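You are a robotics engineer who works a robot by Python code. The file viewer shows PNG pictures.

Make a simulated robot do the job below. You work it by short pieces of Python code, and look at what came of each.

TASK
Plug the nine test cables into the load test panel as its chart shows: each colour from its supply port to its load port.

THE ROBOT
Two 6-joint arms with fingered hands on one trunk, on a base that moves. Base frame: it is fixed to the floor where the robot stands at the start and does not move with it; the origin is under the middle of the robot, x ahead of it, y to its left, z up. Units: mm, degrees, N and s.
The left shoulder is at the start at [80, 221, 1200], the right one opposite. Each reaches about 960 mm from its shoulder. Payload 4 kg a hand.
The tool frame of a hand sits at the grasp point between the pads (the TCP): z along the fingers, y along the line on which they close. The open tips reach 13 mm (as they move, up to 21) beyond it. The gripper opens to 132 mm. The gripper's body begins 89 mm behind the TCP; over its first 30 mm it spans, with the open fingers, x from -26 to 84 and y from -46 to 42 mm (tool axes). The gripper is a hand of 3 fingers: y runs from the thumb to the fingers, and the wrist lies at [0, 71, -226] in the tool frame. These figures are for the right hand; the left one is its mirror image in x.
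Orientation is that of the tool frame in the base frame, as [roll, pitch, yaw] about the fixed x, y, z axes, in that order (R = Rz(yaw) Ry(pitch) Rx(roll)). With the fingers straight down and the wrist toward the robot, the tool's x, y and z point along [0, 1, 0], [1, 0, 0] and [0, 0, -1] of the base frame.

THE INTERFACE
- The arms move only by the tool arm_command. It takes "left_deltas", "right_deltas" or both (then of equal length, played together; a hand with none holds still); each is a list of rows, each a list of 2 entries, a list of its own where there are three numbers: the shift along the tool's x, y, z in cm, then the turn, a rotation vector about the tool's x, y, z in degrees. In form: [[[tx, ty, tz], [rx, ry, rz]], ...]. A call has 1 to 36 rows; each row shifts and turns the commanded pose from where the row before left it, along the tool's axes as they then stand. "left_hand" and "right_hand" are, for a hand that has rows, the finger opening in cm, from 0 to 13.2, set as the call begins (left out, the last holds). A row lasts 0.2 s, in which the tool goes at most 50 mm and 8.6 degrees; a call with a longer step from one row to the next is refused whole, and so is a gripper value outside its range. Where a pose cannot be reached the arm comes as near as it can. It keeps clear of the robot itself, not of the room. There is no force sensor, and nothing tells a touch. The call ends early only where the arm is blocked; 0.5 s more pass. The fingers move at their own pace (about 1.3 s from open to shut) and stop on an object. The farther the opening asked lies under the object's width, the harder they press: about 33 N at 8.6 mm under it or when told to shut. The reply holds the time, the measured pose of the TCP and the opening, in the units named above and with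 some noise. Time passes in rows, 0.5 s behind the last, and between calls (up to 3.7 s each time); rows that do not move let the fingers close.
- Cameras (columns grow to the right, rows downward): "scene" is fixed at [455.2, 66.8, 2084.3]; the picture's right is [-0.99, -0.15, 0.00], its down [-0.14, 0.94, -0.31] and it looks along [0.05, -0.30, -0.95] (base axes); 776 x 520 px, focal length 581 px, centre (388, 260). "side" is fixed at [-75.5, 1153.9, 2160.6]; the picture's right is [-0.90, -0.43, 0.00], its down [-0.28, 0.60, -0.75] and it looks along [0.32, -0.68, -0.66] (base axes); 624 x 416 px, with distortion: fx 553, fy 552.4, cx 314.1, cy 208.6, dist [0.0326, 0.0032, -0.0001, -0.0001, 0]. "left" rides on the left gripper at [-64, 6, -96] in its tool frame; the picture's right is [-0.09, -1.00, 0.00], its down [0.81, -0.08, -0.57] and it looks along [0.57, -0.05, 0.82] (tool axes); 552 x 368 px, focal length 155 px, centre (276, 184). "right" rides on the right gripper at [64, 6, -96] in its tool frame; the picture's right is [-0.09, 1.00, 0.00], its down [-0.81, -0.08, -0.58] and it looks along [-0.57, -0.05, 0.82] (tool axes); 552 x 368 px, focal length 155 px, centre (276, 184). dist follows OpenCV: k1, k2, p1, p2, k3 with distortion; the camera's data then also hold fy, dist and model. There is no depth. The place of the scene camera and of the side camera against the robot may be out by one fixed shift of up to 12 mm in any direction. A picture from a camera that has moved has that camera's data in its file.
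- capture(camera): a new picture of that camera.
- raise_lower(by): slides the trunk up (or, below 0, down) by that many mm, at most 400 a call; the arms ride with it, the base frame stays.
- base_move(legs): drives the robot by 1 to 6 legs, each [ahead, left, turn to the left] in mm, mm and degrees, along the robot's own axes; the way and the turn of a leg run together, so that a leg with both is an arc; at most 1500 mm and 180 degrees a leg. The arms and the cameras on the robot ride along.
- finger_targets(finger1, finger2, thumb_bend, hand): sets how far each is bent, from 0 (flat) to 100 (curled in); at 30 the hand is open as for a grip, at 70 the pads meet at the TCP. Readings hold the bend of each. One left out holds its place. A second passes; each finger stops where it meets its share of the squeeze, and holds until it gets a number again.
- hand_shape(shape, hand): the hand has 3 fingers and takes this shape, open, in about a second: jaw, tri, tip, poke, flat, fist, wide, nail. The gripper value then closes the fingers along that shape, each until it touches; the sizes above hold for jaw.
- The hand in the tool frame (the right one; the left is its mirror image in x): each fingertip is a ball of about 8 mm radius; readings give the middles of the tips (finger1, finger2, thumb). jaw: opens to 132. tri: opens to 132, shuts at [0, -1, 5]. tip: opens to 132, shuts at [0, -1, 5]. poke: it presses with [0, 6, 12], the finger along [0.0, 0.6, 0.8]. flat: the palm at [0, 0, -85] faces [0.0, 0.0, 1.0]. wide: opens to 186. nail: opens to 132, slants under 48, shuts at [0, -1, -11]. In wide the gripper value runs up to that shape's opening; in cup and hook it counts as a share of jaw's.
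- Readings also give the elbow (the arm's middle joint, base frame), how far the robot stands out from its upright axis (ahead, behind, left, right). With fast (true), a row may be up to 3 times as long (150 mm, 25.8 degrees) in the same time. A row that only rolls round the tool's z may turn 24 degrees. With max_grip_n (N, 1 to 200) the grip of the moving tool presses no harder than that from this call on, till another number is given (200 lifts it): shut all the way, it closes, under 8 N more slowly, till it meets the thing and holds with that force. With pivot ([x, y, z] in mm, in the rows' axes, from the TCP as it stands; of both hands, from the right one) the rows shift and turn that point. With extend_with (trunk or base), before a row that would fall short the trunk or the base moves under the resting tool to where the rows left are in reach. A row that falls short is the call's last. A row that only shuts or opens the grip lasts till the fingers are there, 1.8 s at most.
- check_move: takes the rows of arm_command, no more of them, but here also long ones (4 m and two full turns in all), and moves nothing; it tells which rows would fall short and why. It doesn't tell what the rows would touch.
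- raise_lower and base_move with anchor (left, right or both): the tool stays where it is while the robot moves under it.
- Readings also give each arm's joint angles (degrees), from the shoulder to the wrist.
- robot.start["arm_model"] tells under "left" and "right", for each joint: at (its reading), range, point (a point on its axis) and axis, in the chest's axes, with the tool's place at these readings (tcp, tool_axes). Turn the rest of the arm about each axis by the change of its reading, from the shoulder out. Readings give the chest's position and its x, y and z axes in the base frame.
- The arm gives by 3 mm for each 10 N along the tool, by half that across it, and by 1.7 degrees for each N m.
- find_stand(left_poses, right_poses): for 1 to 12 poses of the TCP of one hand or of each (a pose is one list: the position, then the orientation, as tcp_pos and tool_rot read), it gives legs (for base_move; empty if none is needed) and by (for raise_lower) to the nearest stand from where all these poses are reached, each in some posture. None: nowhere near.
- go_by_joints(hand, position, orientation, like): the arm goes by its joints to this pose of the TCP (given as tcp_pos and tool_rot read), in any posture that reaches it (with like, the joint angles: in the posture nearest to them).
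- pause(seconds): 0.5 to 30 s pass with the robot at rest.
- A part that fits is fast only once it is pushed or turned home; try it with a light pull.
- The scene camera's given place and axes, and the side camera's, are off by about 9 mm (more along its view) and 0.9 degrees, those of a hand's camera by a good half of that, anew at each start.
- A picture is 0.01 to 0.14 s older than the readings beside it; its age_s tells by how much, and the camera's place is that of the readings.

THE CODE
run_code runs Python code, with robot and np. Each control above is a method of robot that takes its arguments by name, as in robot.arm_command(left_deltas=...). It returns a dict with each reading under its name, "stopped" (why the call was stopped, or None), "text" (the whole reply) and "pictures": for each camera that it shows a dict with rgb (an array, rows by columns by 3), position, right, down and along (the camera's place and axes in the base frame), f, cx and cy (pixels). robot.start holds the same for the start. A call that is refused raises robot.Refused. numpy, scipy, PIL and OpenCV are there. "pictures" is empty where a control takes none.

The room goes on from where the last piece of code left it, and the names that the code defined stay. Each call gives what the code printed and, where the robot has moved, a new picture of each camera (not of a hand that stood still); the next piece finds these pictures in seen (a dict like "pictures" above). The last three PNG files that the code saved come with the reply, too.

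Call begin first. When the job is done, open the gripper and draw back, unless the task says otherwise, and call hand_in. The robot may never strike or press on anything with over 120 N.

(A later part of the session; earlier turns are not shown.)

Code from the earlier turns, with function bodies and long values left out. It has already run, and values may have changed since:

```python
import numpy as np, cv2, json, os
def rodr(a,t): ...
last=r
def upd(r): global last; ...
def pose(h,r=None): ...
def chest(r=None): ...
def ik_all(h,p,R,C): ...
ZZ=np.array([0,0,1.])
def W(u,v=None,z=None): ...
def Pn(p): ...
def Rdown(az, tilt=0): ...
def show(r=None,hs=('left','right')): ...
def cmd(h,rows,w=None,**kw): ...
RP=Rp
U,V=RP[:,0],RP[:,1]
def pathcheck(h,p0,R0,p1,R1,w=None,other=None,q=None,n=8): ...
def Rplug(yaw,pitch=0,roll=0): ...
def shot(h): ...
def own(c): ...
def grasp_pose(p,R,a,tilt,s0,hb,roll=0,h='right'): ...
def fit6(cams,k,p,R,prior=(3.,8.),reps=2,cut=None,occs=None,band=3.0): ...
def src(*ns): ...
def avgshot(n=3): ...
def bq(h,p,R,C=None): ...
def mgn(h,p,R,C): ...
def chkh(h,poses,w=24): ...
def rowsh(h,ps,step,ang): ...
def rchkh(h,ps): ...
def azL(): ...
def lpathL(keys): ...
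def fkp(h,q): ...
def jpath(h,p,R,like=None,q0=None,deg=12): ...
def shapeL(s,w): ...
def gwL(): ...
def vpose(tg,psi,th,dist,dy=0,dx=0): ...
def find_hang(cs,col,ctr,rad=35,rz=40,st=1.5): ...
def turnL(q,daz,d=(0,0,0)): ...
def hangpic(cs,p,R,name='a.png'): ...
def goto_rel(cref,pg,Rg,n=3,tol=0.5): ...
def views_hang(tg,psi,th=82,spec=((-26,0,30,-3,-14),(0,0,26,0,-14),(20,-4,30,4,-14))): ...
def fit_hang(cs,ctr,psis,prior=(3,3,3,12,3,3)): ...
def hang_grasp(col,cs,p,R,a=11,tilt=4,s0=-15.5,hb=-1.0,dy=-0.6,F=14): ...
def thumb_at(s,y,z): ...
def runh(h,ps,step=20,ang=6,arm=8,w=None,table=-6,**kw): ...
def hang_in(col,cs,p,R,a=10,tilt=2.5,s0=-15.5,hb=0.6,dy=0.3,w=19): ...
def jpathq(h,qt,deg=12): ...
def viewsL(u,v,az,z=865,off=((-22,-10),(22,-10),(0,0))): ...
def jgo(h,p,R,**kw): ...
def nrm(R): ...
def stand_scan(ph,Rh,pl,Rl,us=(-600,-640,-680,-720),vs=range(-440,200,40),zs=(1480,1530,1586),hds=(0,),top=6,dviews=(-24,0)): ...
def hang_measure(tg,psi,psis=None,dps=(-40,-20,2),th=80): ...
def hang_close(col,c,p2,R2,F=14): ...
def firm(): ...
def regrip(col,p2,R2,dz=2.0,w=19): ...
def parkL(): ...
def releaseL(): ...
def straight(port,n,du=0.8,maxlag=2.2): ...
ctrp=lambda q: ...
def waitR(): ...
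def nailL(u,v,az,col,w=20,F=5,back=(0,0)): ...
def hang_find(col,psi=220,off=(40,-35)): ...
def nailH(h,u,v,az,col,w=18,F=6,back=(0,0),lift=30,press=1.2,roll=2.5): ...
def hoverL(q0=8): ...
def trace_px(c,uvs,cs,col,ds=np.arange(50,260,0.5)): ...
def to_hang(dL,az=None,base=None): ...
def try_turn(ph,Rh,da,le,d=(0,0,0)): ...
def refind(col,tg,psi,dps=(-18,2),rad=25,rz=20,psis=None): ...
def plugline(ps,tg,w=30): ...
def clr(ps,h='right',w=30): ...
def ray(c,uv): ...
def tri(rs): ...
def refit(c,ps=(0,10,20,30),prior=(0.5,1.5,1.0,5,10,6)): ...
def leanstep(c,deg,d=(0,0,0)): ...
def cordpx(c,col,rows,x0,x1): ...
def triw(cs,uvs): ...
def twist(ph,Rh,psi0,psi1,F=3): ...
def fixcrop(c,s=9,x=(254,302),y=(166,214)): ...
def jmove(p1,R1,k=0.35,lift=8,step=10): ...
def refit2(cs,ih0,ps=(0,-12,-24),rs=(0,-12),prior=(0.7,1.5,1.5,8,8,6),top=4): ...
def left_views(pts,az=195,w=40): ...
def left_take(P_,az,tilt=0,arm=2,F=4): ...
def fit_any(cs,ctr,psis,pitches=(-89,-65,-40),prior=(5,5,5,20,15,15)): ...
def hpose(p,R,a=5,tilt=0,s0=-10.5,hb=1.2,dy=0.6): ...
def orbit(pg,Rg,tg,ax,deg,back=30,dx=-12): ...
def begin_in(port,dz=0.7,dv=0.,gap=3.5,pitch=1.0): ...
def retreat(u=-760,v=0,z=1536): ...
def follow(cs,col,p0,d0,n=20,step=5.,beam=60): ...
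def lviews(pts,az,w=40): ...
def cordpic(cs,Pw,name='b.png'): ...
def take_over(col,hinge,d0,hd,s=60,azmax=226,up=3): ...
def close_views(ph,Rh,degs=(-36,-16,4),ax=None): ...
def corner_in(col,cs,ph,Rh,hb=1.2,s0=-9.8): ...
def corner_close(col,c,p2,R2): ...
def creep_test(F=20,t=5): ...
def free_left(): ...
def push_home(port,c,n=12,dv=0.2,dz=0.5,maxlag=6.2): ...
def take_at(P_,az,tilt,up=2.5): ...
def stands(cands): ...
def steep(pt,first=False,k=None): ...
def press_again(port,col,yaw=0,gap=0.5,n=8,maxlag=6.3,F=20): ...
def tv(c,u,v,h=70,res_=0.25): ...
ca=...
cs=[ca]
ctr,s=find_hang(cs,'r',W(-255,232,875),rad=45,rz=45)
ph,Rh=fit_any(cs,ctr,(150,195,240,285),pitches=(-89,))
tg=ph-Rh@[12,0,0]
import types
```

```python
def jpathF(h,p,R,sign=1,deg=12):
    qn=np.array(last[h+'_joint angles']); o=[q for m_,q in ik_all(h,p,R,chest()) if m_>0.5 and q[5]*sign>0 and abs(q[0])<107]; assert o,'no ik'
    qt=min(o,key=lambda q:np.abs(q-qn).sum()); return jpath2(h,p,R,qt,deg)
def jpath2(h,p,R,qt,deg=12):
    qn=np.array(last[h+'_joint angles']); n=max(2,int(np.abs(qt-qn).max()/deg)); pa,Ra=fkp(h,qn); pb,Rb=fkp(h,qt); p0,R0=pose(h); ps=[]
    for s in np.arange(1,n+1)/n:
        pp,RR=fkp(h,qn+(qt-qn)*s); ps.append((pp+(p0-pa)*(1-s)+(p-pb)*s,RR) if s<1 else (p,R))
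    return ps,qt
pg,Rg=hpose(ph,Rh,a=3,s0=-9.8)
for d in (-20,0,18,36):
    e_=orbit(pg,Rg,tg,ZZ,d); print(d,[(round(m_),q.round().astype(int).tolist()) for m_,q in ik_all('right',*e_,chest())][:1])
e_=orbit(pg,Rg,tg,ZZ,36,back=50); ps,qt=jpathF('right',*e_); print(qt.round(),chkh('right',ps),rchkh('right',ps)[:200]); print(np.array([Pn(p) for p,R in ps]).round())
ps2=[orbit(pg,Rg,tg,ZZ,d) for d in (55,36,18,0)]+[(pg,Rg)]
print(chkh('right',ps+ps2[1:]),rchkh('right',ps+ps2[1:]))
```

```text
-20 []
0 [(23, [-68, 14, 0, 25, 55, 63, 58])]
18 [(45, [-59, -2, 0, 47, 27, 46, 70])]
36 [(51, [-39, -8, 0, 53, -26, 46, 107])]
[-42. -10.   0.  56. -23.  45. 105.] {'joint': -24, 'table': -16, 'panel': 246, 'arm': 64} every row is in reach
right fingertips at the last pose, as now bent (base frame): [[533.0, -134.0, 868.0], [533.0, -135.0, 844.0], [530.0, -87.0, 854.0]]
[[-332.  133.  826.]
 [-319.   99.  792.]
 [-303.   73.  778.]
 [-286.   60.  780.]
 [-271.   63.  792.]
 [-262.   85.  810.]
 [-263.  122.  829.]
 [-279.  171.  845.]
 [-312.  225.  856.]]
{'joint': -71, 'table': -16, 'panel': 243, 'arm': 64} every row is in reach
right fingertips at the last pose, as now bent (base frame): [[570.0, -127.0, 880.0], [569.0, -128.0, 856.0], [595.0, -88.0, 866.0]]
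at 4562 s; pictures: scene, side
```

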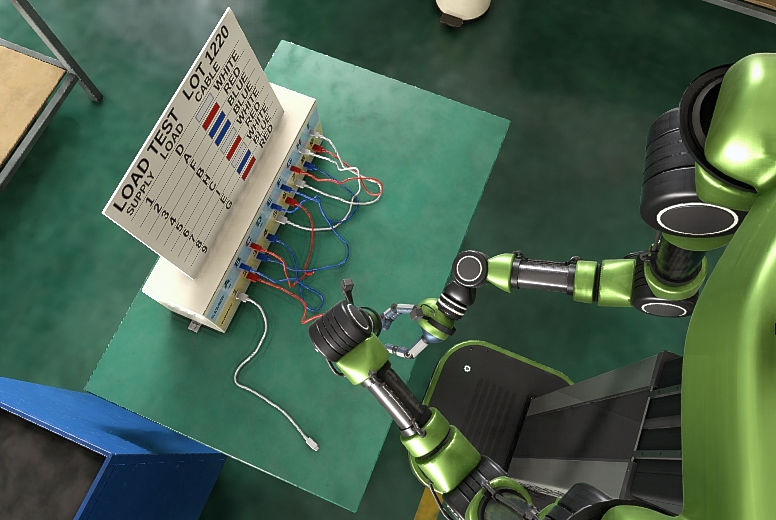

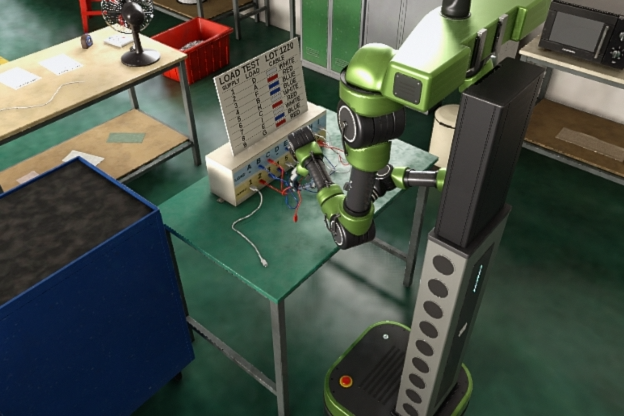

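```python
runh('right',[(W(-370,60,900),Rdown(35,58)),(W(-370,20,1000),Rdown(35,58))],step=25)
e_=orbit(pg,Rg,tg,ZZ,48,back=50); pF,RF=W(-340,60,1000),e_[1]
o=[q for m_,q in ik_all('right',pF,RF,chest()) if m_>0.5 and q[5]>0 and abs(q[0])<107]; print(o)
ps,qt=jpathF('right',pF,RF); print(np.array([Pn(p) for p,R in ps]).round(),chkh('right',ps))
```

```text
SHORT by 129 ["right hand out of reach, approached as far as the arm can: row 4 (row 4: the arm would meet the robot's body; short by 11.0 mm and 0.0 degrees)"]
[array([ 27.75, -28.37,   0.  ,  98.67, -93.98,  96.38, 158.81])]
[[-349.   30.  849.]
 [-341.  -38.  827.]
 [-336. -105.  827.]
 [-333. -164.  846.]
 [-329. -210.  879.]
 [-324. -239.  921.]
 [-317. -251.  966.]
 [-307. -245. 1009.]
 [-296. -225. 1045.]
 [-285. -190. 1072.]
 [-277. -144. 1085.]
 [-275.  -92. 1084.]
 [-283.  -36. 1068.]
 [-304.   16. 1039.]
 [-340.   60. 1000.]] {'joint': 13, 'table': 5, 'panel': 272, 'arm': 93}
at 4563 s; pictures: scene, right, side
```

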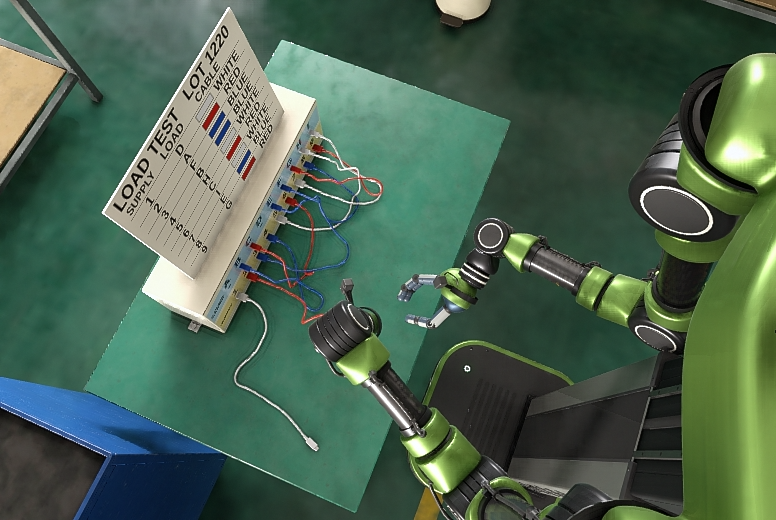

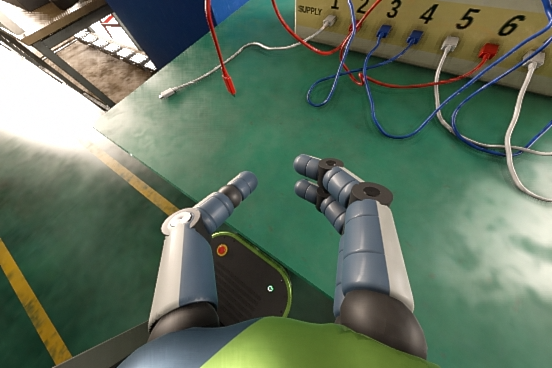

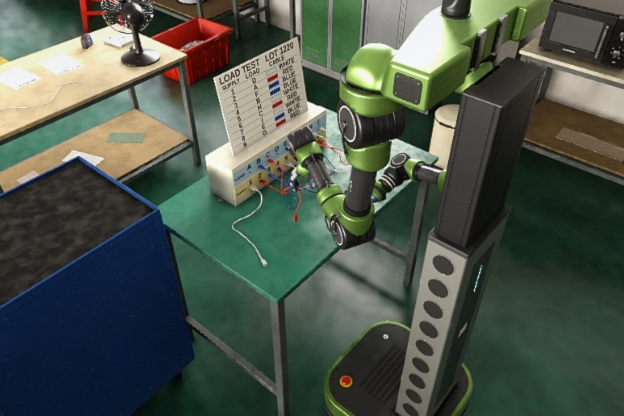

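```python
from scipy.optimize import least_squares
def wpath(h,p1,R1,sign,deg=8,bulge=(0,0,0)):
    qn=np.array(last[h+'_joint angles']); o=[q for m_,q in ik_all(h,p1,R1,chest()) if m_>0.5 and q[5]*sign>0 and abs(q[0])<107]; assert o,'no ik'
    qt=min(o,key=lambda q:np.abs(q-qn).sum()); n=max(2,int(np.abs(qt-qn).max()/deg)); p0=pose(h)[0]; off0=p0-fkp(h,qn)[0]; off1=p1-fkp(h,qt)[0]; q=qn.copy(); ps=[]; qs=[]
    for s in np.arange(1,n+1)/n:
        q[4:]=qn[4:]+(qt-qn)[4:]*s; tgt=p0+(p1-p0)*s+RP@np.array(bulge,float)*np.sin(np.pi*s); off=off0*(1-s)+off1*s
        def f(x): qq=q.copy(); qq[[0,1,3]]=x; return fkp(h,qq)[0]+off-tgt
        q[[0,1,3]]=least_squares(f,q[[0,1,3]]).x; pp,RR=fkp(h,q); ps.append((pp+off,RR) if s<1 else (p1,R1)); qs.append(q.copy())
    return ps,np.array(qs)
runh('right',[(W(-335,170,890),Rdown(35,58))],step=20); show()
Rh_=Rplug(168,-89.5); pg,Rg=grasp_pose(ph,Rh_,10,0,-14.5,0.8); p1=pg-Rg[:,2]*48+ZZ*12
ps,qs=wpath('right',p1,Rg,1,bulge=(-15,0,0)); print(np.c_[qs.round(),np.array([Pn(p) for p,R in ps]).round()]); print(chkh('right',ps),rchkh('right',ps)[:200])
```

```text
t 4565.0 stopped None base [120.1, -40.9, -15.2] chest [120.8, -43.0, 1502.3]
  left panel [-243.38  206.4   976.1 ] rot [155.7, 14.1, 103.9] w 0.0 q [-25.3, 1.5, 0.0, 107.6, 21.8, -106.0, 59.0]
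  right panel [-333.13  170.26  889.9 ] rot [180.0, -57.9, 20.2] w 30.0 q [-10.9, -24.2, 0.0, 97.5, 70.9, -64.5, 14.1]
[[ -16.  -25.    0.   99.   70.  -56.   16. -335.  177.  889.]
 [ -22.  -26.    0.   99.   70.  -47.   17. -337.  183.  889.]
 [ -28.  -27.    0.   99.   69.  -39.   19. -338.  190.  889.]
 [ -34.  -27.    0.   98.   68.  -30.   21. -338.  196.  888.]
 [ -39.  -26.    0.   96.   68.  -22.   22. -338.  203.  888.]
 [ -45.  -25.    0.   94.   67.  -13.   24. -337.  209.  887.]
 [ -50.  -24.    0.   92.   67.   -4.   26. -336.  216.  887.]
 [ -55.  -22.    0.   88.   66.    4.   27. -333.  222.  887.]
 [ -59.  -19.    0.   84.   65.   13.   29. -329.  229.  886.]
 [ -62.  -16.    0.   79.   65.   21.   31. -325.  235.  886.]
 [ -65.  -12.    0.   73.   64.   30.   32. -321.  242.  885.]
 [ -68.   -7.    0.   66.   64.   39.   34. -315.  248.  885.]
 [ -69.   -2.    0.   56.   63.   47.   36. -310.  255.  885.]]
{'joint': 38, 'table': 53, 'panel': 292, 'arm': 51} every row is in reach
right fingertips at the last pose, as now bent (base frame): [[531.0, -104.0, 900.0], [529.0, -108.0, 876.0], [550.0, -64.0, 880.0]]
at 4565 s; pictures: scene, right, side
```

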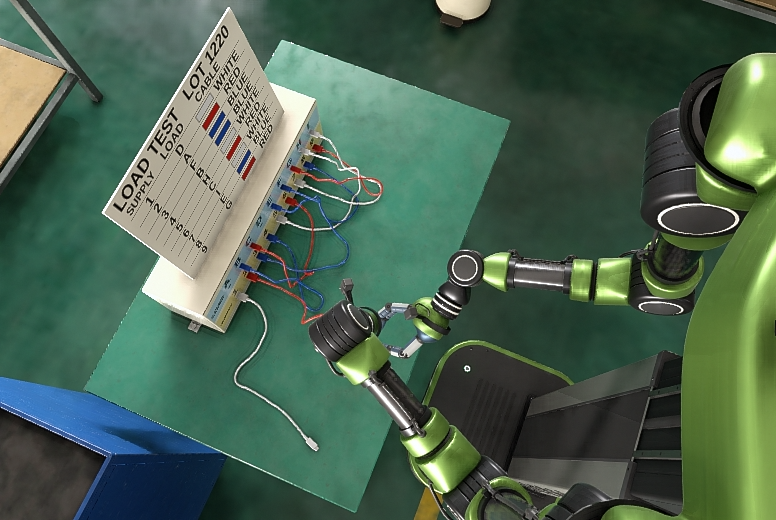

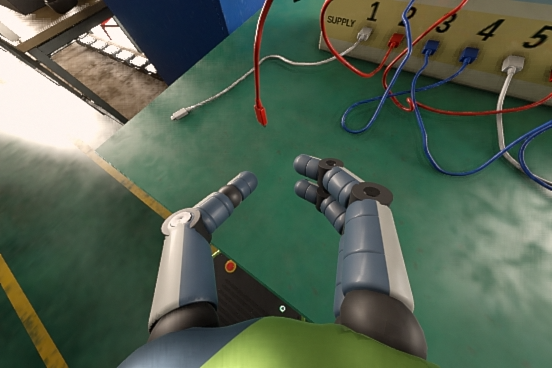

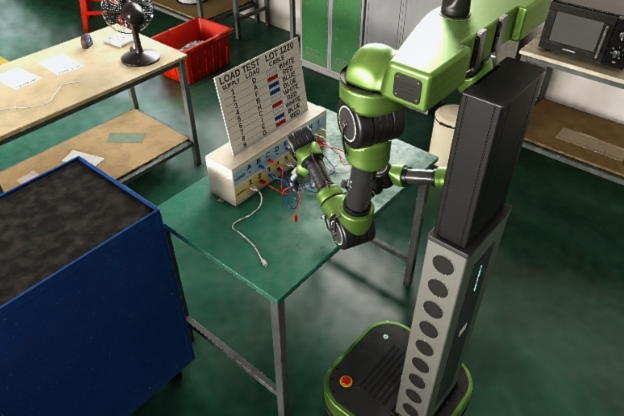

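```python
runh('right',ps,step=15,ang=5); show()
raw,ph,Rh=close_views(ph,Rh,degs=(32,16,2))
```

```text
t 4568.7 stopped None base [120.1, -40.9, -15.2] chest [121.3, -41.2, 1502.2]
  left panel [-244.67  206.58  975.9 ] rot [155.7, 14.1, 103.9] w 0.0 q [-25.3, 1.5, 0.0, 107.7, 21.8, -106.0, 59.0]
  right panel [-311.78  255.04  884.3 ] rot [92.4, -79.8, 60.9] w 30.0 q [-70.1, -1.8, 0.0, 56.7, 63.7, 47.9, 34.7]
{'joint': 29, 'table': 18, 'panel': 243, 'arm': 74} every row is in reach
 (33, array([ -62.5 ,    9.93,    0.  ,   35.01, -128.19,  -56.38, -124.97]))
[-258.52  240.36  851.84] [-0.03  0.01 -1.  ] 167 [ 0.04  0.97 -0.66 -5.62 -1.67  1.27] 0.94
at 4573 s; pictures: scene, right, side, b.png
```

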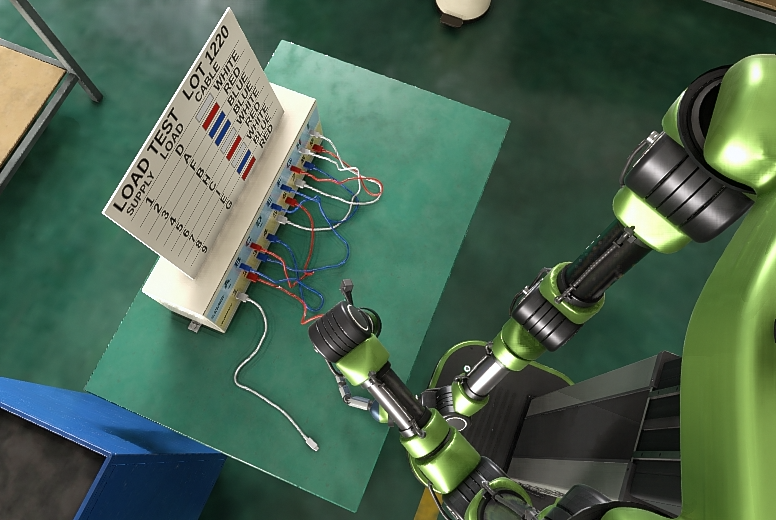

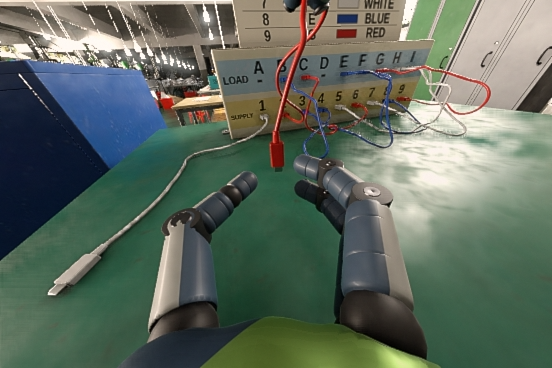

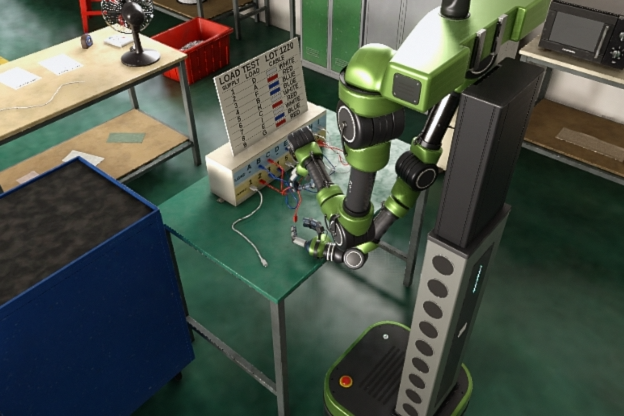

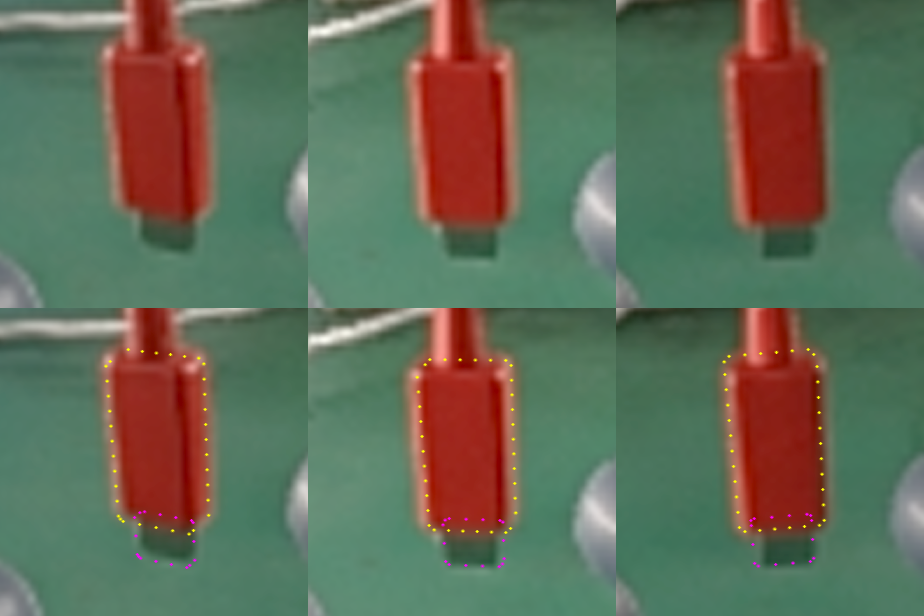

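```python
Rh=Rplug(165,-89.5)@rodr([0,0,1],0)
ph,Rh,x,e=fit6(raw+cs[1:],'C',ph,Rh,prior=(3,3,3,6,1.5,1.5),occs=[own(q) for q in raw+cs[1:]],reps=2); print(Pn(ph),nrm(Rh),Rh[:,0]@RP,e)
c,p2,R2=corner_in('r',raw,ph,Rh,hb=1.5,s0=-10)
```

```text
[-259.3   240.37  852.48] 164.61772673037405 [-0.01  0.01 -1.  ] 0.9263497496367589
refit [ 0.84 -0.34 -1.15 -1.03 -0.81  0.62] 1.02
err [-0.68 -0.54  0.56  0.08 -0.04  0.27] moved [ 1.16  0.23  0.18 -3.62  3.21 -5.71] 1.3 balls [-32.71  16.81  -0.31  -8.41  19.67   2.76 -14.72 -18.96   0.25]
 trim [2.25 0.69 0.13]
 trim [0.88 0.39 0.4 ]
balls [-31.18  17.17  -0.9   -7.03  20.04   1.44 -12.93 -18.46  -0.03]
at 4581 s; pictures: scene, right, side, a.png
```

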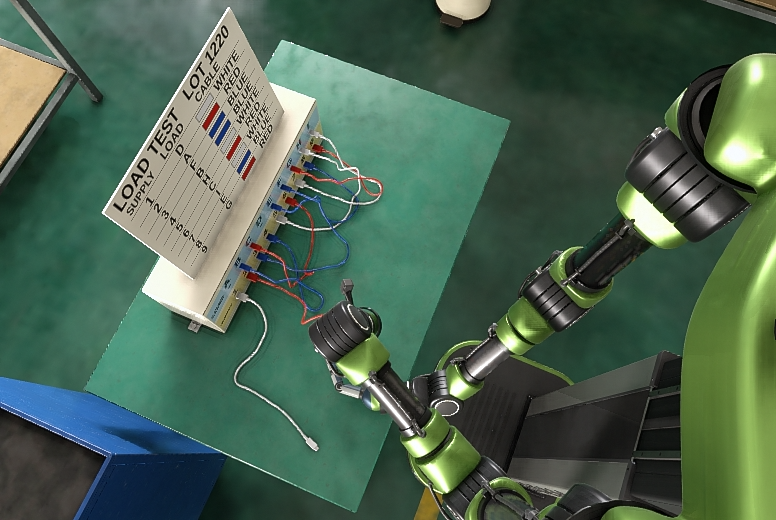

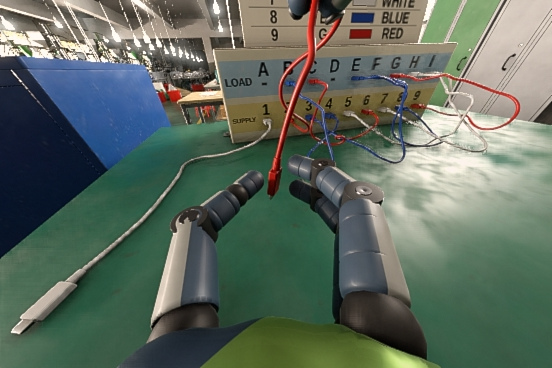

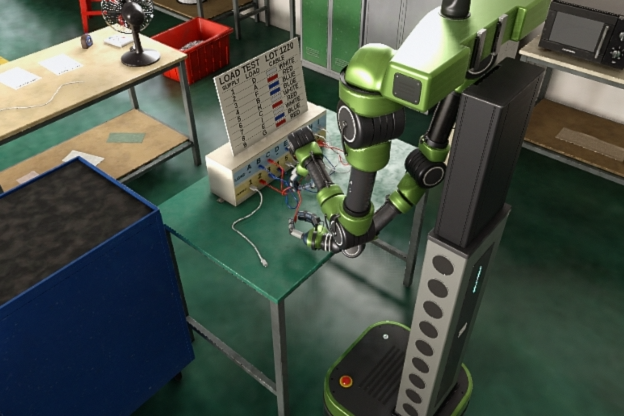

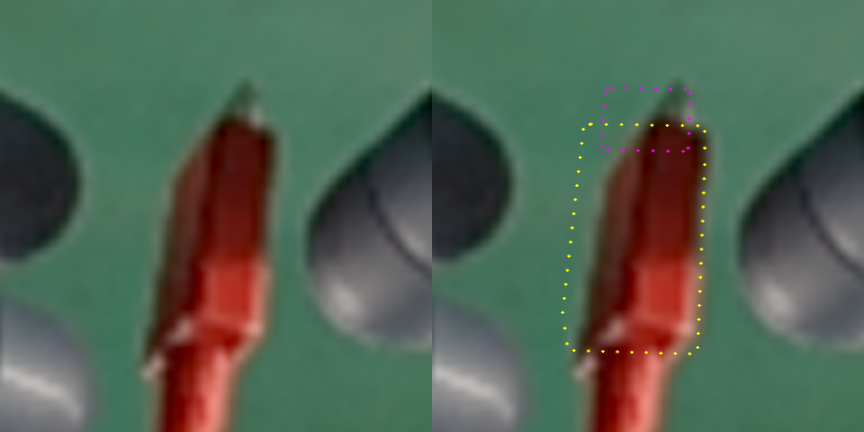

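```python
pr,Rr=pose('right'); runh('right',[(pr-Rr[:,2]*32-Rr[:,0]*10,Rr)],step=10,w=28); upd(robot.pause(seconds=1.0)); cs=[avgshot(2)]
pg,Rg=hpose(ph,Rh,a=3,s0=-9.8); tg=ph-Rh@[12,0,0]
for d in (18,36):
    runh('right',[orbit(pg,Rg,tg,ZZ,d,back=36)]); cs.append(avgshot(2))
ph2,Rh2=fit_hang(cs,tg,(95,130,165,200,235)); hangpic(cs,ph2,Rh2,'b.png')
```

```text
0.970 [-258.   243.2  851.9] axis [ 0.03  0.16 -0.99] normal 235
0.975 [-257.8  243.2  851.8] axis [ 0.03  0.16 -0.99] normal 234
1.169 [-253.8  243.3  849.7] axis [ 0.11  0.14 -0.98] normal 192
at 4586 s; pictures: scene, right, side, b.png
```

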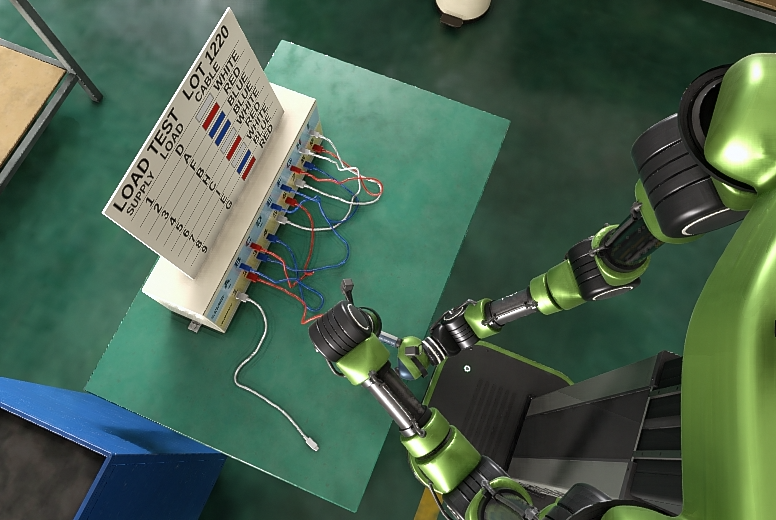

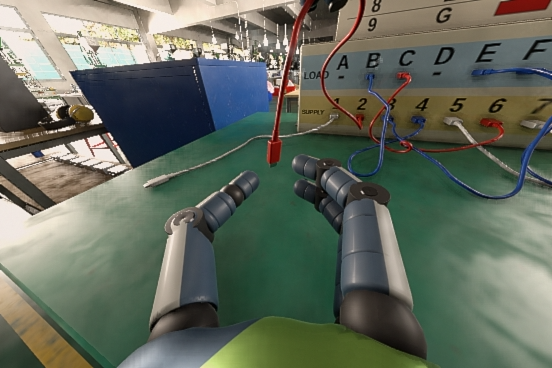

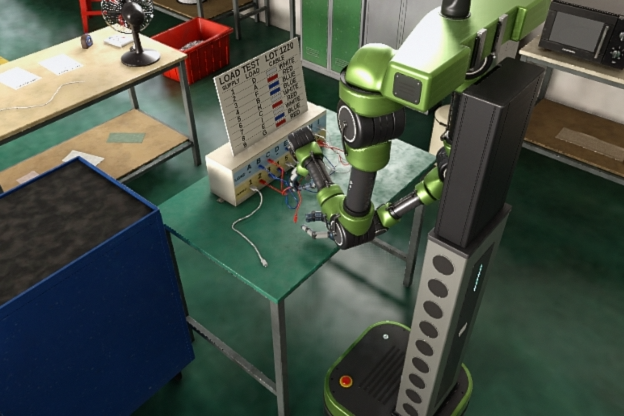

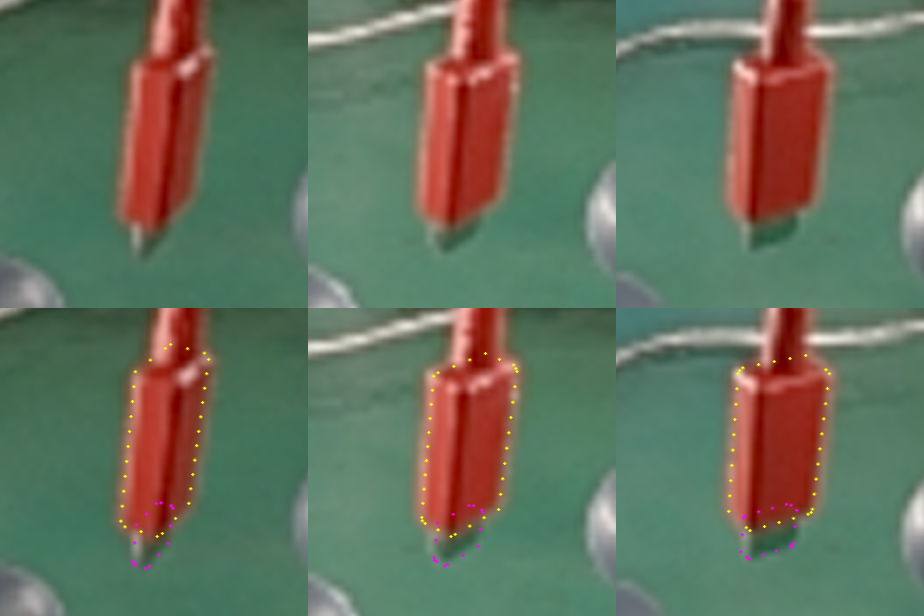

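```python
ph,Rh=ph2,Rh2
pr,Rr=pose('right'); runh('right',[(pr-Rr[:,2]*25+ZZ*25,Rr)],step=15)
ps,qs=wpath('right',W(-335,170,890),Rdown(35,58),-1,bulge=(-10,0,15)); o=chkh('right',ps); t_=rchkh('right',ps); print(qs[[0,len(qs)//2,-1]].round(),o,t_[:60])
if o['joint']>3 and o['table']>5 and 'every' in t_:
    runh('right',ps,step=15,ang=5); show()
    pg,Rg=hpose(ph,Rh,a=3,s0=-9.8); tg=ph-Rh@[12,0,0]; e_=orbit(pg,Rg,tg,ZZ,-30,back=45); ps,qs=wpath('right',*e_,-1); o=chkh('right',ps); print(qs[-1].round(),o,rchkh('right',ps)[:60])
```

```text
[[-43. -19.   0.  72. -27.  34. 107.]
 [-47. -27.   0.  99.  22. -16.  61.]
 [-11. -24.   0.  97.  71. -65.  14.]] {'joint': -71, 'table': 52, 'panel': 303, 'arm': 47} every row is in reach
right fingertips at the last pose, as
at 4587 s; pictures: scene, right, side
```

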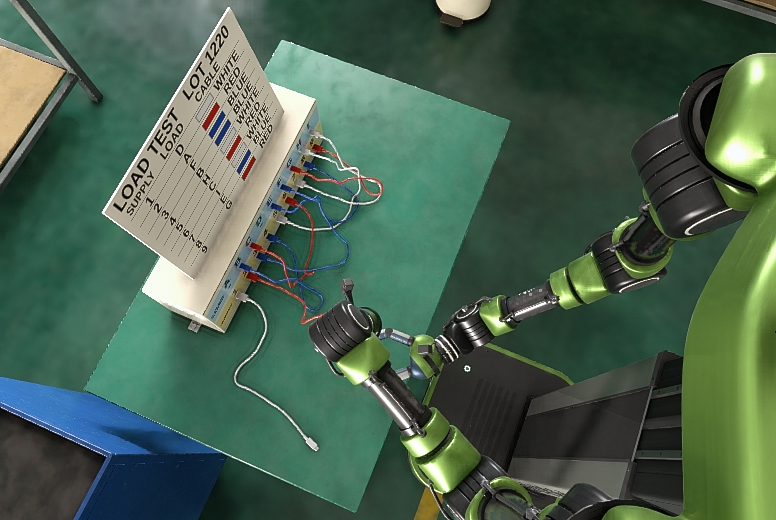

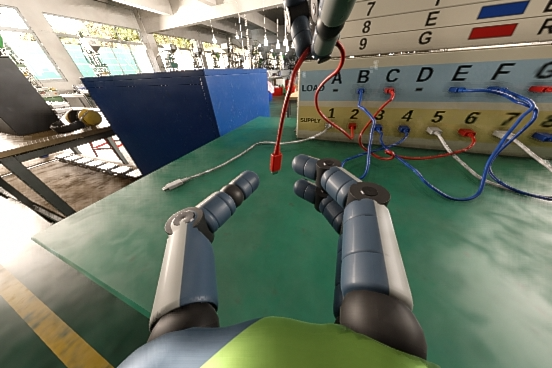

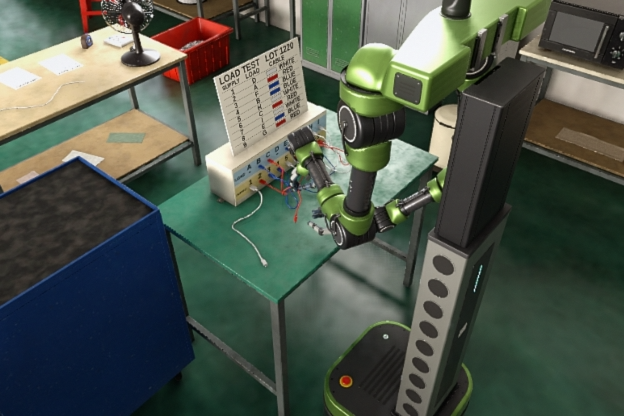

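```python
pg,Rg=grasp_pose(ph,Rplug(168,-89.5),10,0,-14.5,0.8); ps,qs=wpath('right',W(-318,250,888),Rg,1); o=chkh('right',ps); print(qs[-1].round(),o); runh('right',ps,step=15,ang=5)
ps,qs=wpath('right',W(-335,170,890),Rdown(35,58),-1,bulge=(-12,0,0)); o=chkh('right',ps); t_=rchkh('right',ps); print(qs[[0,len(qs)//2,-1]].round(),o,t_[:60])
if o['joint']>3 and o['table']>5 and 'every' in t_:
    runh('right',ps,step=15,ang=5); show()
    pg,Rg=hpose(ph,Rh,a=3,s0=-9.8); tg=ph-Rh@[12,0,0]; e_=orbit(pg,Rg,tg,ZZ,-28,back=45); ps,qs=wpath('right',*e_,-1); o=chkh('right',ps); print(qs[-1].round(),o,rchkh('right',ps)[:60])
```

```text
[-70.  -3.   0.  59.  65.  48.  34.] {'joint': 37, 'table': 46, 'panel': 300, 'arm': 73}
[[-69.  -9.   0.  68.  66.  40.  32.]
 [-43. -26.   0.  96.  69. -16.  22.]
 [-11. -24.   0.  97.  71. -65.  14.]] {'joint': -29, 'table': 57, 'panel': 302, 'arm': 53} every row is in reach
right fingertips at the last pose, as
at 4590 s; pictures: scene, right, side
```

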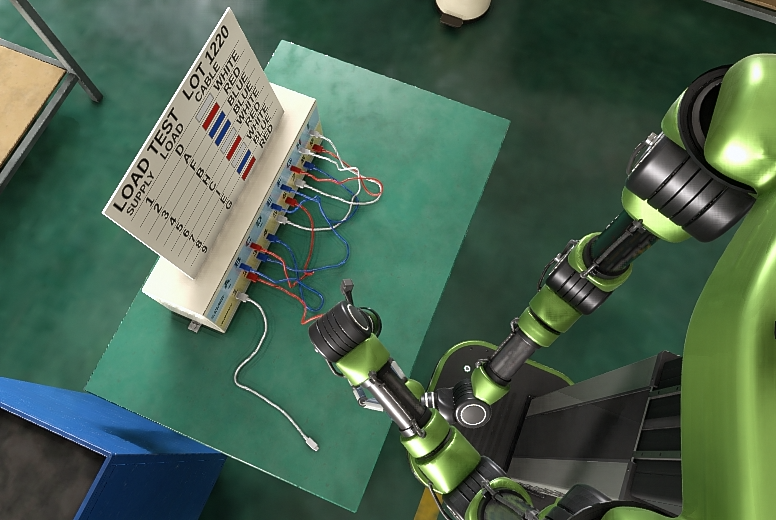

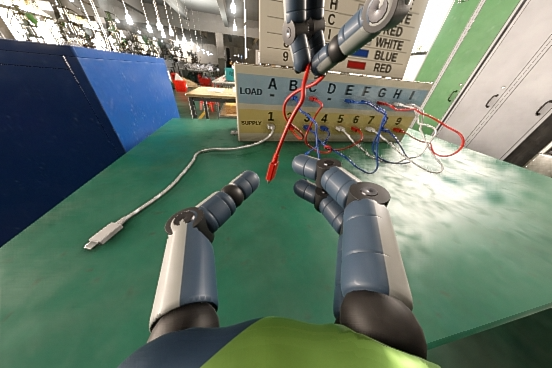

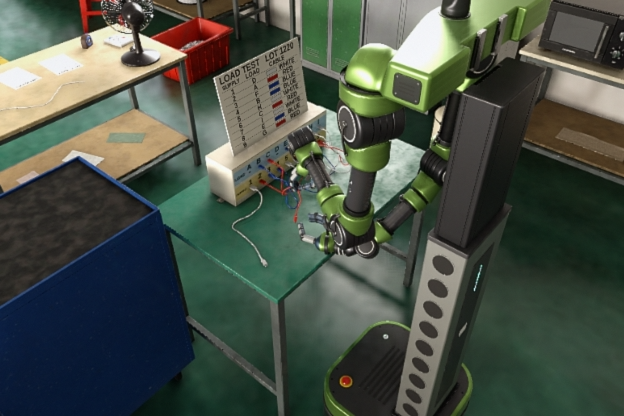

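```python
print(qs[:,5].round()); ps_=[p_ for p_,q in zip(ps,qs) if abs(q[5])>3]
cmd('right',rowsh('right',ps_,15,5)); show()
pg,Rg=hpose(ph,Rh,a=3,s0=-9.8); tg=ph-Rh@[12,0,0]; e_=orbit(pg,Rg,tg,ZZ,-28,back=45); ps,qs=wpath('right',*e_,-1); o=chkh('right',ps); print(qs[-1].round(),o,rchkh('right',ps)[:60])
```

```text
[ 40.  32.  24.  16.   8.  -0.  -8. -16. -25. -33. -41. -49. -57. -65.]
t 4593.5 stopped None base [120.1, -40.9, -15.2] chest [120.9, -43.0, 1501.8]
  left panel [-243.06  205.56  977.2 ] rot [155.7, 14.1, 103.9] w 0.0 q [-25.3, 1.5, 0.0, 107.6, 21.8, -106.0, 59.0]
  right panel [-334.26  169.86  890.1 ] rot [-179.7, -58.1, 19.5] w 25.0 q [-11.0, -24.3, 0.0, 97.6, 71.2, -64.3, 14.0]
[-27.   4.   0.  25. 138. -75. -75.] {'joint': 23, 'table': -15, 'panel': 278, 'arm': 54} every row is in reach
right fingertips at the last pose, as
at 4593 s; pictures: scene, right, side
```

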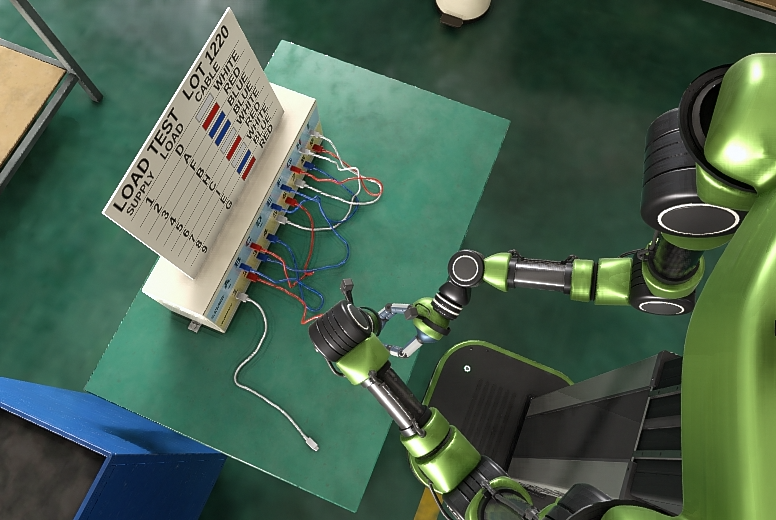

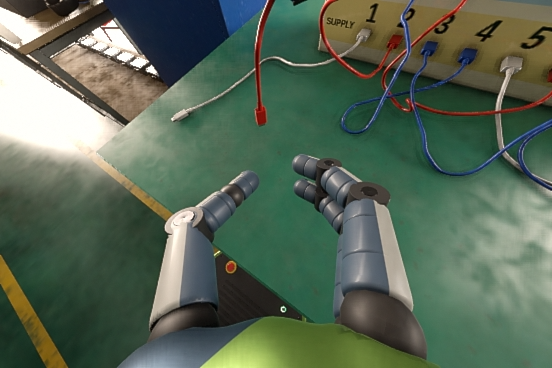

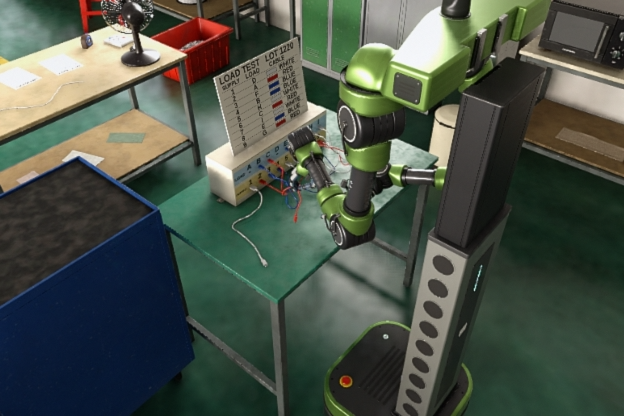

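```python
pl0=pose('left')[0]; upd(robot.raise_lower(by=35.)); ph=ph+pose('left')[0]-pl0
pg,Rg=hpose(ph,Rh,a=3,s0=-9.8); tg=ph-Rh@[12,0,0]; e_=orbit(pg,Rg,tg,ZZ,-28,back=45); ps,qs=wpath('right',*e_,-1); o=chkh('right',ps); print(qs[-1].round(),o,rchkh('right',ps)[:60])
runh('right',ps,step=15,ang=5,w=30)
raw,ph,Rh=close_views(ph,Rh,degs=(-28,-14,2))
```

```text
[-27.   5.   0.  24. 138. -75. -76.] {'joint': 22, 'table': 12, 'panel': 280, 'arm': 51} every row is in reach
right fingertips at the last pose, as 
{'joint': -999, 'table': -8, 'panel': 231, 'arm': 48} right hand would fall  (-99, None)
Traceback (most recent call last):
  File "code600", line 4, in <module>
    raw,ph,Rh=close_views(ph,Rh,degs=(-28,-14,2))
              ~~~~~~~~~~~^^^^^^^^^^^^^^^^^^^^^^^^
  File "code525", line 2, in close_views
    tg=ph-Rh@[12,0,0]; pg,Rg=hpose(ph,Rh,a=3,s0=-9.8); ex=[orbit(pg,Rg,tg,ZZ if ax is None else ax,d) for d in degs]; o=chkh('right',ex+[(pg,Rg)]); t_=rchkh('right',ex+[(pg,Rg)]); print(o,t_[:22],mgn('right',pg,Rg,chest())); assert o['joint']>2 and o['arm']>=8 and 'every row' in t_
                                                                                                                                                                                                                                        ^^^^^^^^^^^^^^^^^^^^^^^^^^^^^^^^^^^^^^^^^^^^^^^^^^
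AssertionError
at 4598 s; pictures: scene, right, left, side
```

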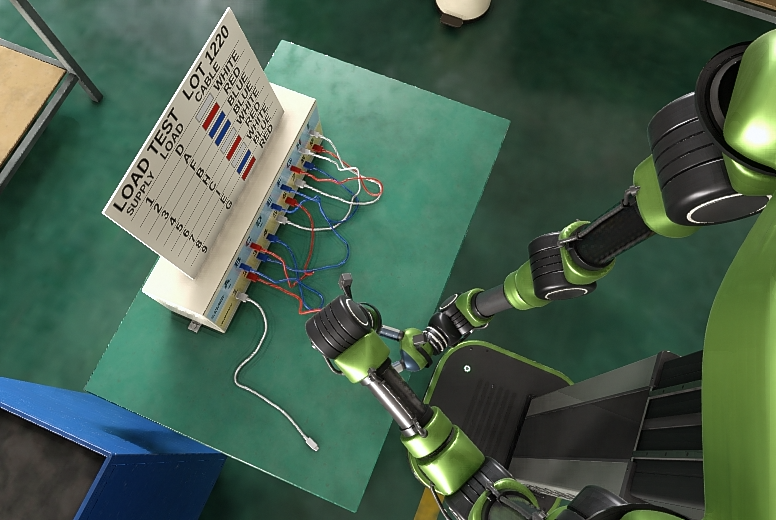

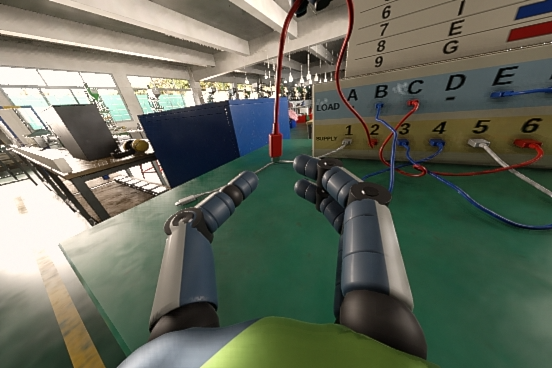

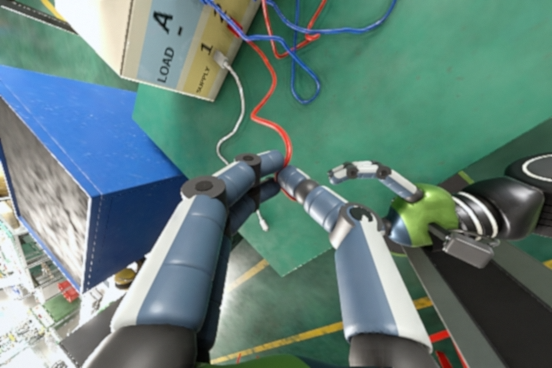

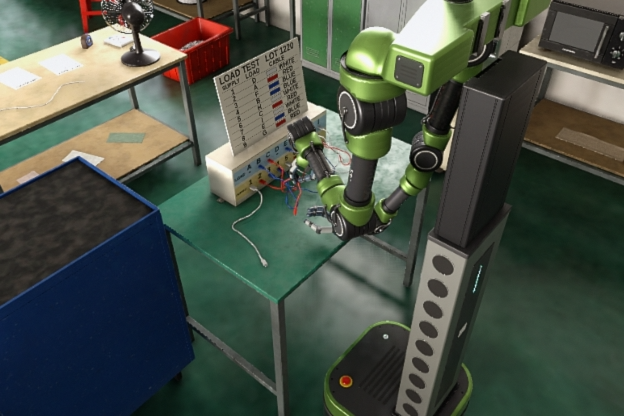

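```python
pl0,Rl0=pose('left'); ax=RP@np.array([np.cos(np.radians(145)),np.sin(np.radians(145)),0]); ph0,Rh0=ph,Rh
for th in (0,10,18):
    T=rodr(ax,np.radians(th)); ph_=ph0; Rh_=T@Rh0; pl=ph0+T@(pl0-ph0); Rl=T@Rl0; pg,Rg=hpose(ph_,Rh_,a=3,s0=-9.8); tg=ph_-Rh_@[12,0,0]; print('th',th,Pn(pl).round())
    stands([(-724,189,1537),(-724,189,1510),(-705,185,1520)])
```

```text
th 0 [-244.  205. 1011.]
-724 189 1537 [(-99, None), (-99, None), (9, [-26, 2, 0, 107, 22, -106, 59])]
-724 189 1510 [(21, [-8, 14, 0, 25, 97, -94, -56]), (-99, None), (5, [-26, 3, 0, 110, 22, -110, 61])]
-705 185 1520 [(21, [-10, 13, 0, 23, 97, -93, -59]), (-99, None), (7, [-26, 0, 0, 112, 22, -108, 61])]
th 10 [-232.  223. 1013.]
-724 189 1537 [(28, [-8, 9, 0, 37, 92, -87, -43]), (25, [-4, 8, 0, 35, 89, -90, -45]), (5, [-17, 4, 0, 104, 33, -110, 55])]
-724 189 1510 [(28, [-8, 3, 0, 51, 91, -87, -34]), (25, [-4, 2, 0, 50, 89, -90, -36]), (2, [-17, 5, 0, 107, 34, -113, 58])]
-705 185 1520 [(29, [-10, 2, 0, 50, 92, -86, -36]), (25, [-5, 0, 0, 50, 89, -90, -38]), (3, [-17, 2, 0, 110, 33, -112, 57])]
th 18 [-221.  237. 1012.]
-724 189 1537 [(32, [-9, 3, 0, 52, 86, -83, -27]), (28, [-5, 0, 0, 54, 84, -87, -29]), (3, [-11, 6, 0, 100, 41, -112, 52])]
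-724 189 1510 [(31, [-9, 0, 0, 62, 86, -84, -21]), (28, [-5, -3, 0, 63, 84, -87, -23]), (-1, [-11, 7, 0, 103, 42, -116, 56])]
-705 185 1520 [(33, [-10, -2, 0, 62, 87, -82, -23]), (29, [-6, -5, 0, 63, 84, -86, -25]), (0, [-11, 4, 0, 105, 42, -115, 55])]
at 4598 s; pictures: none, as the robot has not moved
```

```python
pr,Rr=pose('right'); runh('right',[(pr-Rr[:,2]*12+ZZ*12,Rr)],step=15)
ps=[(lambda T:(ph0+T@(pl0-ph0),T@Rl0))(rodr(ax,np.radians(th))) for th in (4,8,12)]; print(chkh('left',ps)); runh('left',ps,step=5,ang=2); upd(robot.pause(seconds=1.0))
T=rodr(ax,np.radians(9)); Rh=T@Rh0; ph=ph0; pg,Rg=hpose(ph,Rh,a=3,s0=-9.8); tg=ph-Rh@[12,0,0]; cs=[]
for d in (-28,-8):
    runh('right',[orbit(pg,Rg,tg,ZZ,d,back=48)],step=15); cs.append(avgshot(2))
ctr,s=find_hang(cs,'r',tg,rad=25,rz=20); print(Pn(ctr),s); ph,Rh=fit_any(cs,ctr,(215,240),pitches=(-89,)); hangpic(cs,ph,Rh,'b.png')
pg,Rg=hpose(ph,Rh,a=3,s0=-9.8); print(mgn('right',pg,Rg,chest()))
```

```text
{'joint': 5, 'table': 190, 'panel': 201, 'arm': 89}
[-234.59  266.95  895.65] 0.9356304592348935
1.048 [-246.7  258.   888.7] axis [ 0.07  0.15 -0.99] normal [-0.62 -0.77 -0.15] 231
1.077 [-245.6  259.3  888.2] axis [ 0.05  0.14 -0.99] normal [-0.69 -0.71 -0.14] 226
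(-99, None)
at 4605 s; pictures: scene, right, left, side, b.png
```

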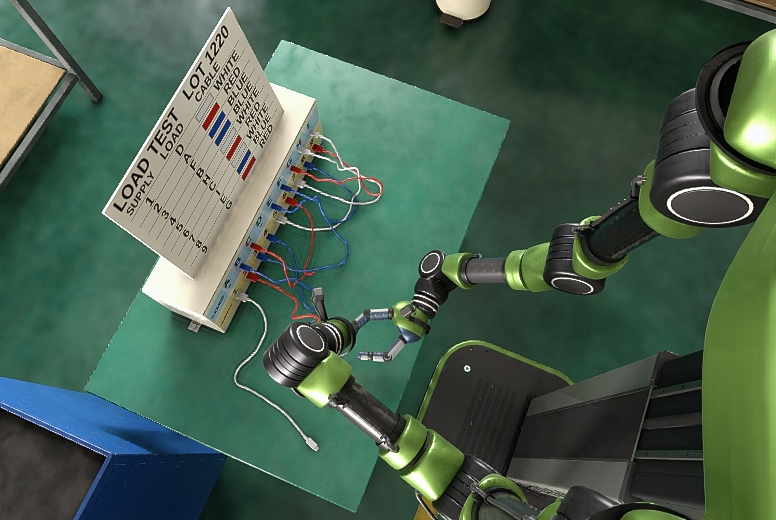

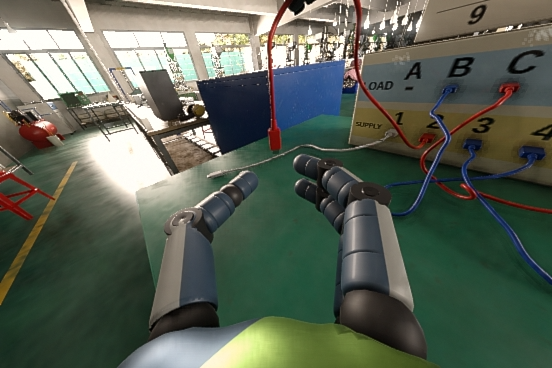

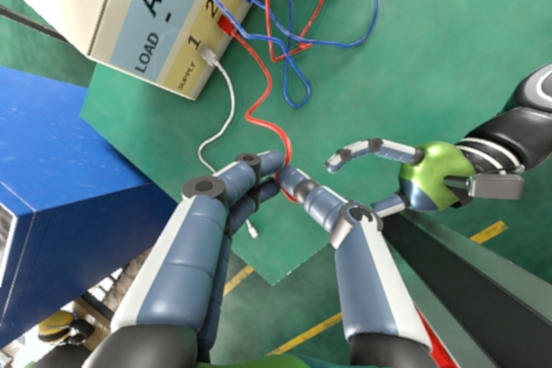

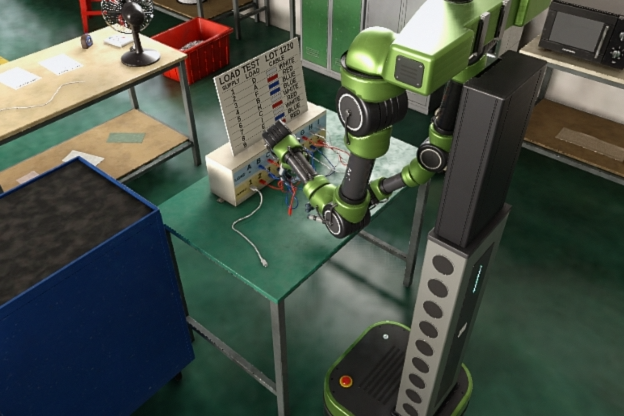

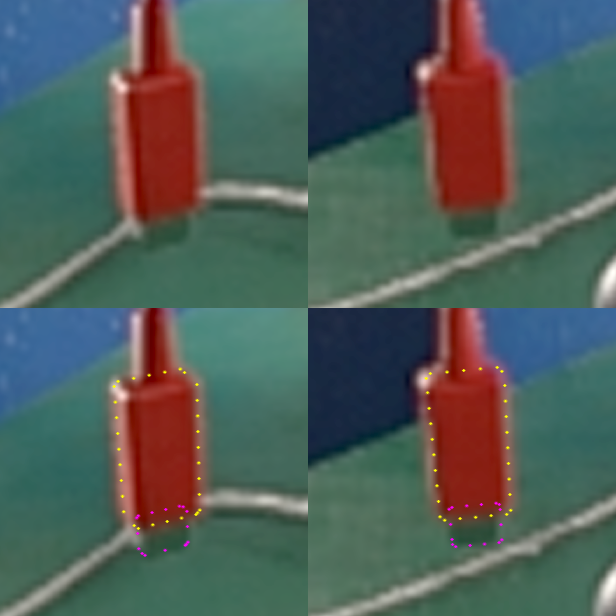

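```python
pr,Rr=pose('right'); runh('right',[(pr-Rr[:,2]*35+ZZ*15,Rr)],step=15)
Rl=rodr(V,-np.radians(5))@Rl0; ps=[(pl0+ZZ*4,Rl)]; print(chkh('left',ps)); runh('left',ps,step=5,ang=2)
upd(robot.raise_lower(by=-42.,anchor='both')); show()
ph,Rh=ph0+ZZ*4,Rh0; pg,Rg=hpose(ph,Rh,a=3,s0=-9.8); tg=ph-Rh@[12,0,0]; cs=[]; print(mgn('right',pg,Rg,chest()))
for d in (-4,-28):
    runh('right',[orbit(pg,Rg,tg,ZZ,d,back=48)],step=15); cs.append(avgshot(2))
ctr,s=find_hang(cs,'r',tg,rad=20,rz=20); print(Pn(ctr),s); ph,Rh=fit_any(cs,ctr,(215,240),pitches=(-89,)); hangpic(cs,ph,Rh,'b.png')
pg,Rg=hpose(ph,Rh,a=3,s0=-9.8); print(mgn('right',pg,Rg,chest()))
```

```text
{'joint': 5, 'table': 192, 'panel': 204, 'arm': 79}
t 4609.7 stopped None base [120.1, -40.9, -15.2] chest [121.5, -43.4, 1497.9]
  left panel [-244.39  205.93 1015.1 ] rot [151.3, 16.2, 102.7] w 0.0 q [-26.6, 0.4, 0.0, 115.3, 19.6, -108.0, 60.2]
  right panel [-320.78  181.08  906.4 ] rot [-122.8, -89.0, -25.0] w 26.9 q [-0.4, -12.8, 0.0, 70.3, 91.7, -87.5, -31.6]
(23, array([ -8.87,   8.57,   0.  ,  37.92,  97.22, -92.48, -48.2 ]))
[-253.16  243.41  901.02] 0.8797683036943842
1.092 [-253.4  245.2  888.7] axis [ 0.09  0.19 -0.98] normal [-0.68 -0.71 -0.19] 227
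1.096 [-253.6  245.   888.7] axis [ 0.07  0.17 -0.98] normal [-0.66 -0.73 -0.18] 228
(29, array([-12.85,   6.14,   0.  ,  38.99, 107.27, -85.62, -53.29]))
at 4613 s; pictures: scene, right, left, side, b.png
```

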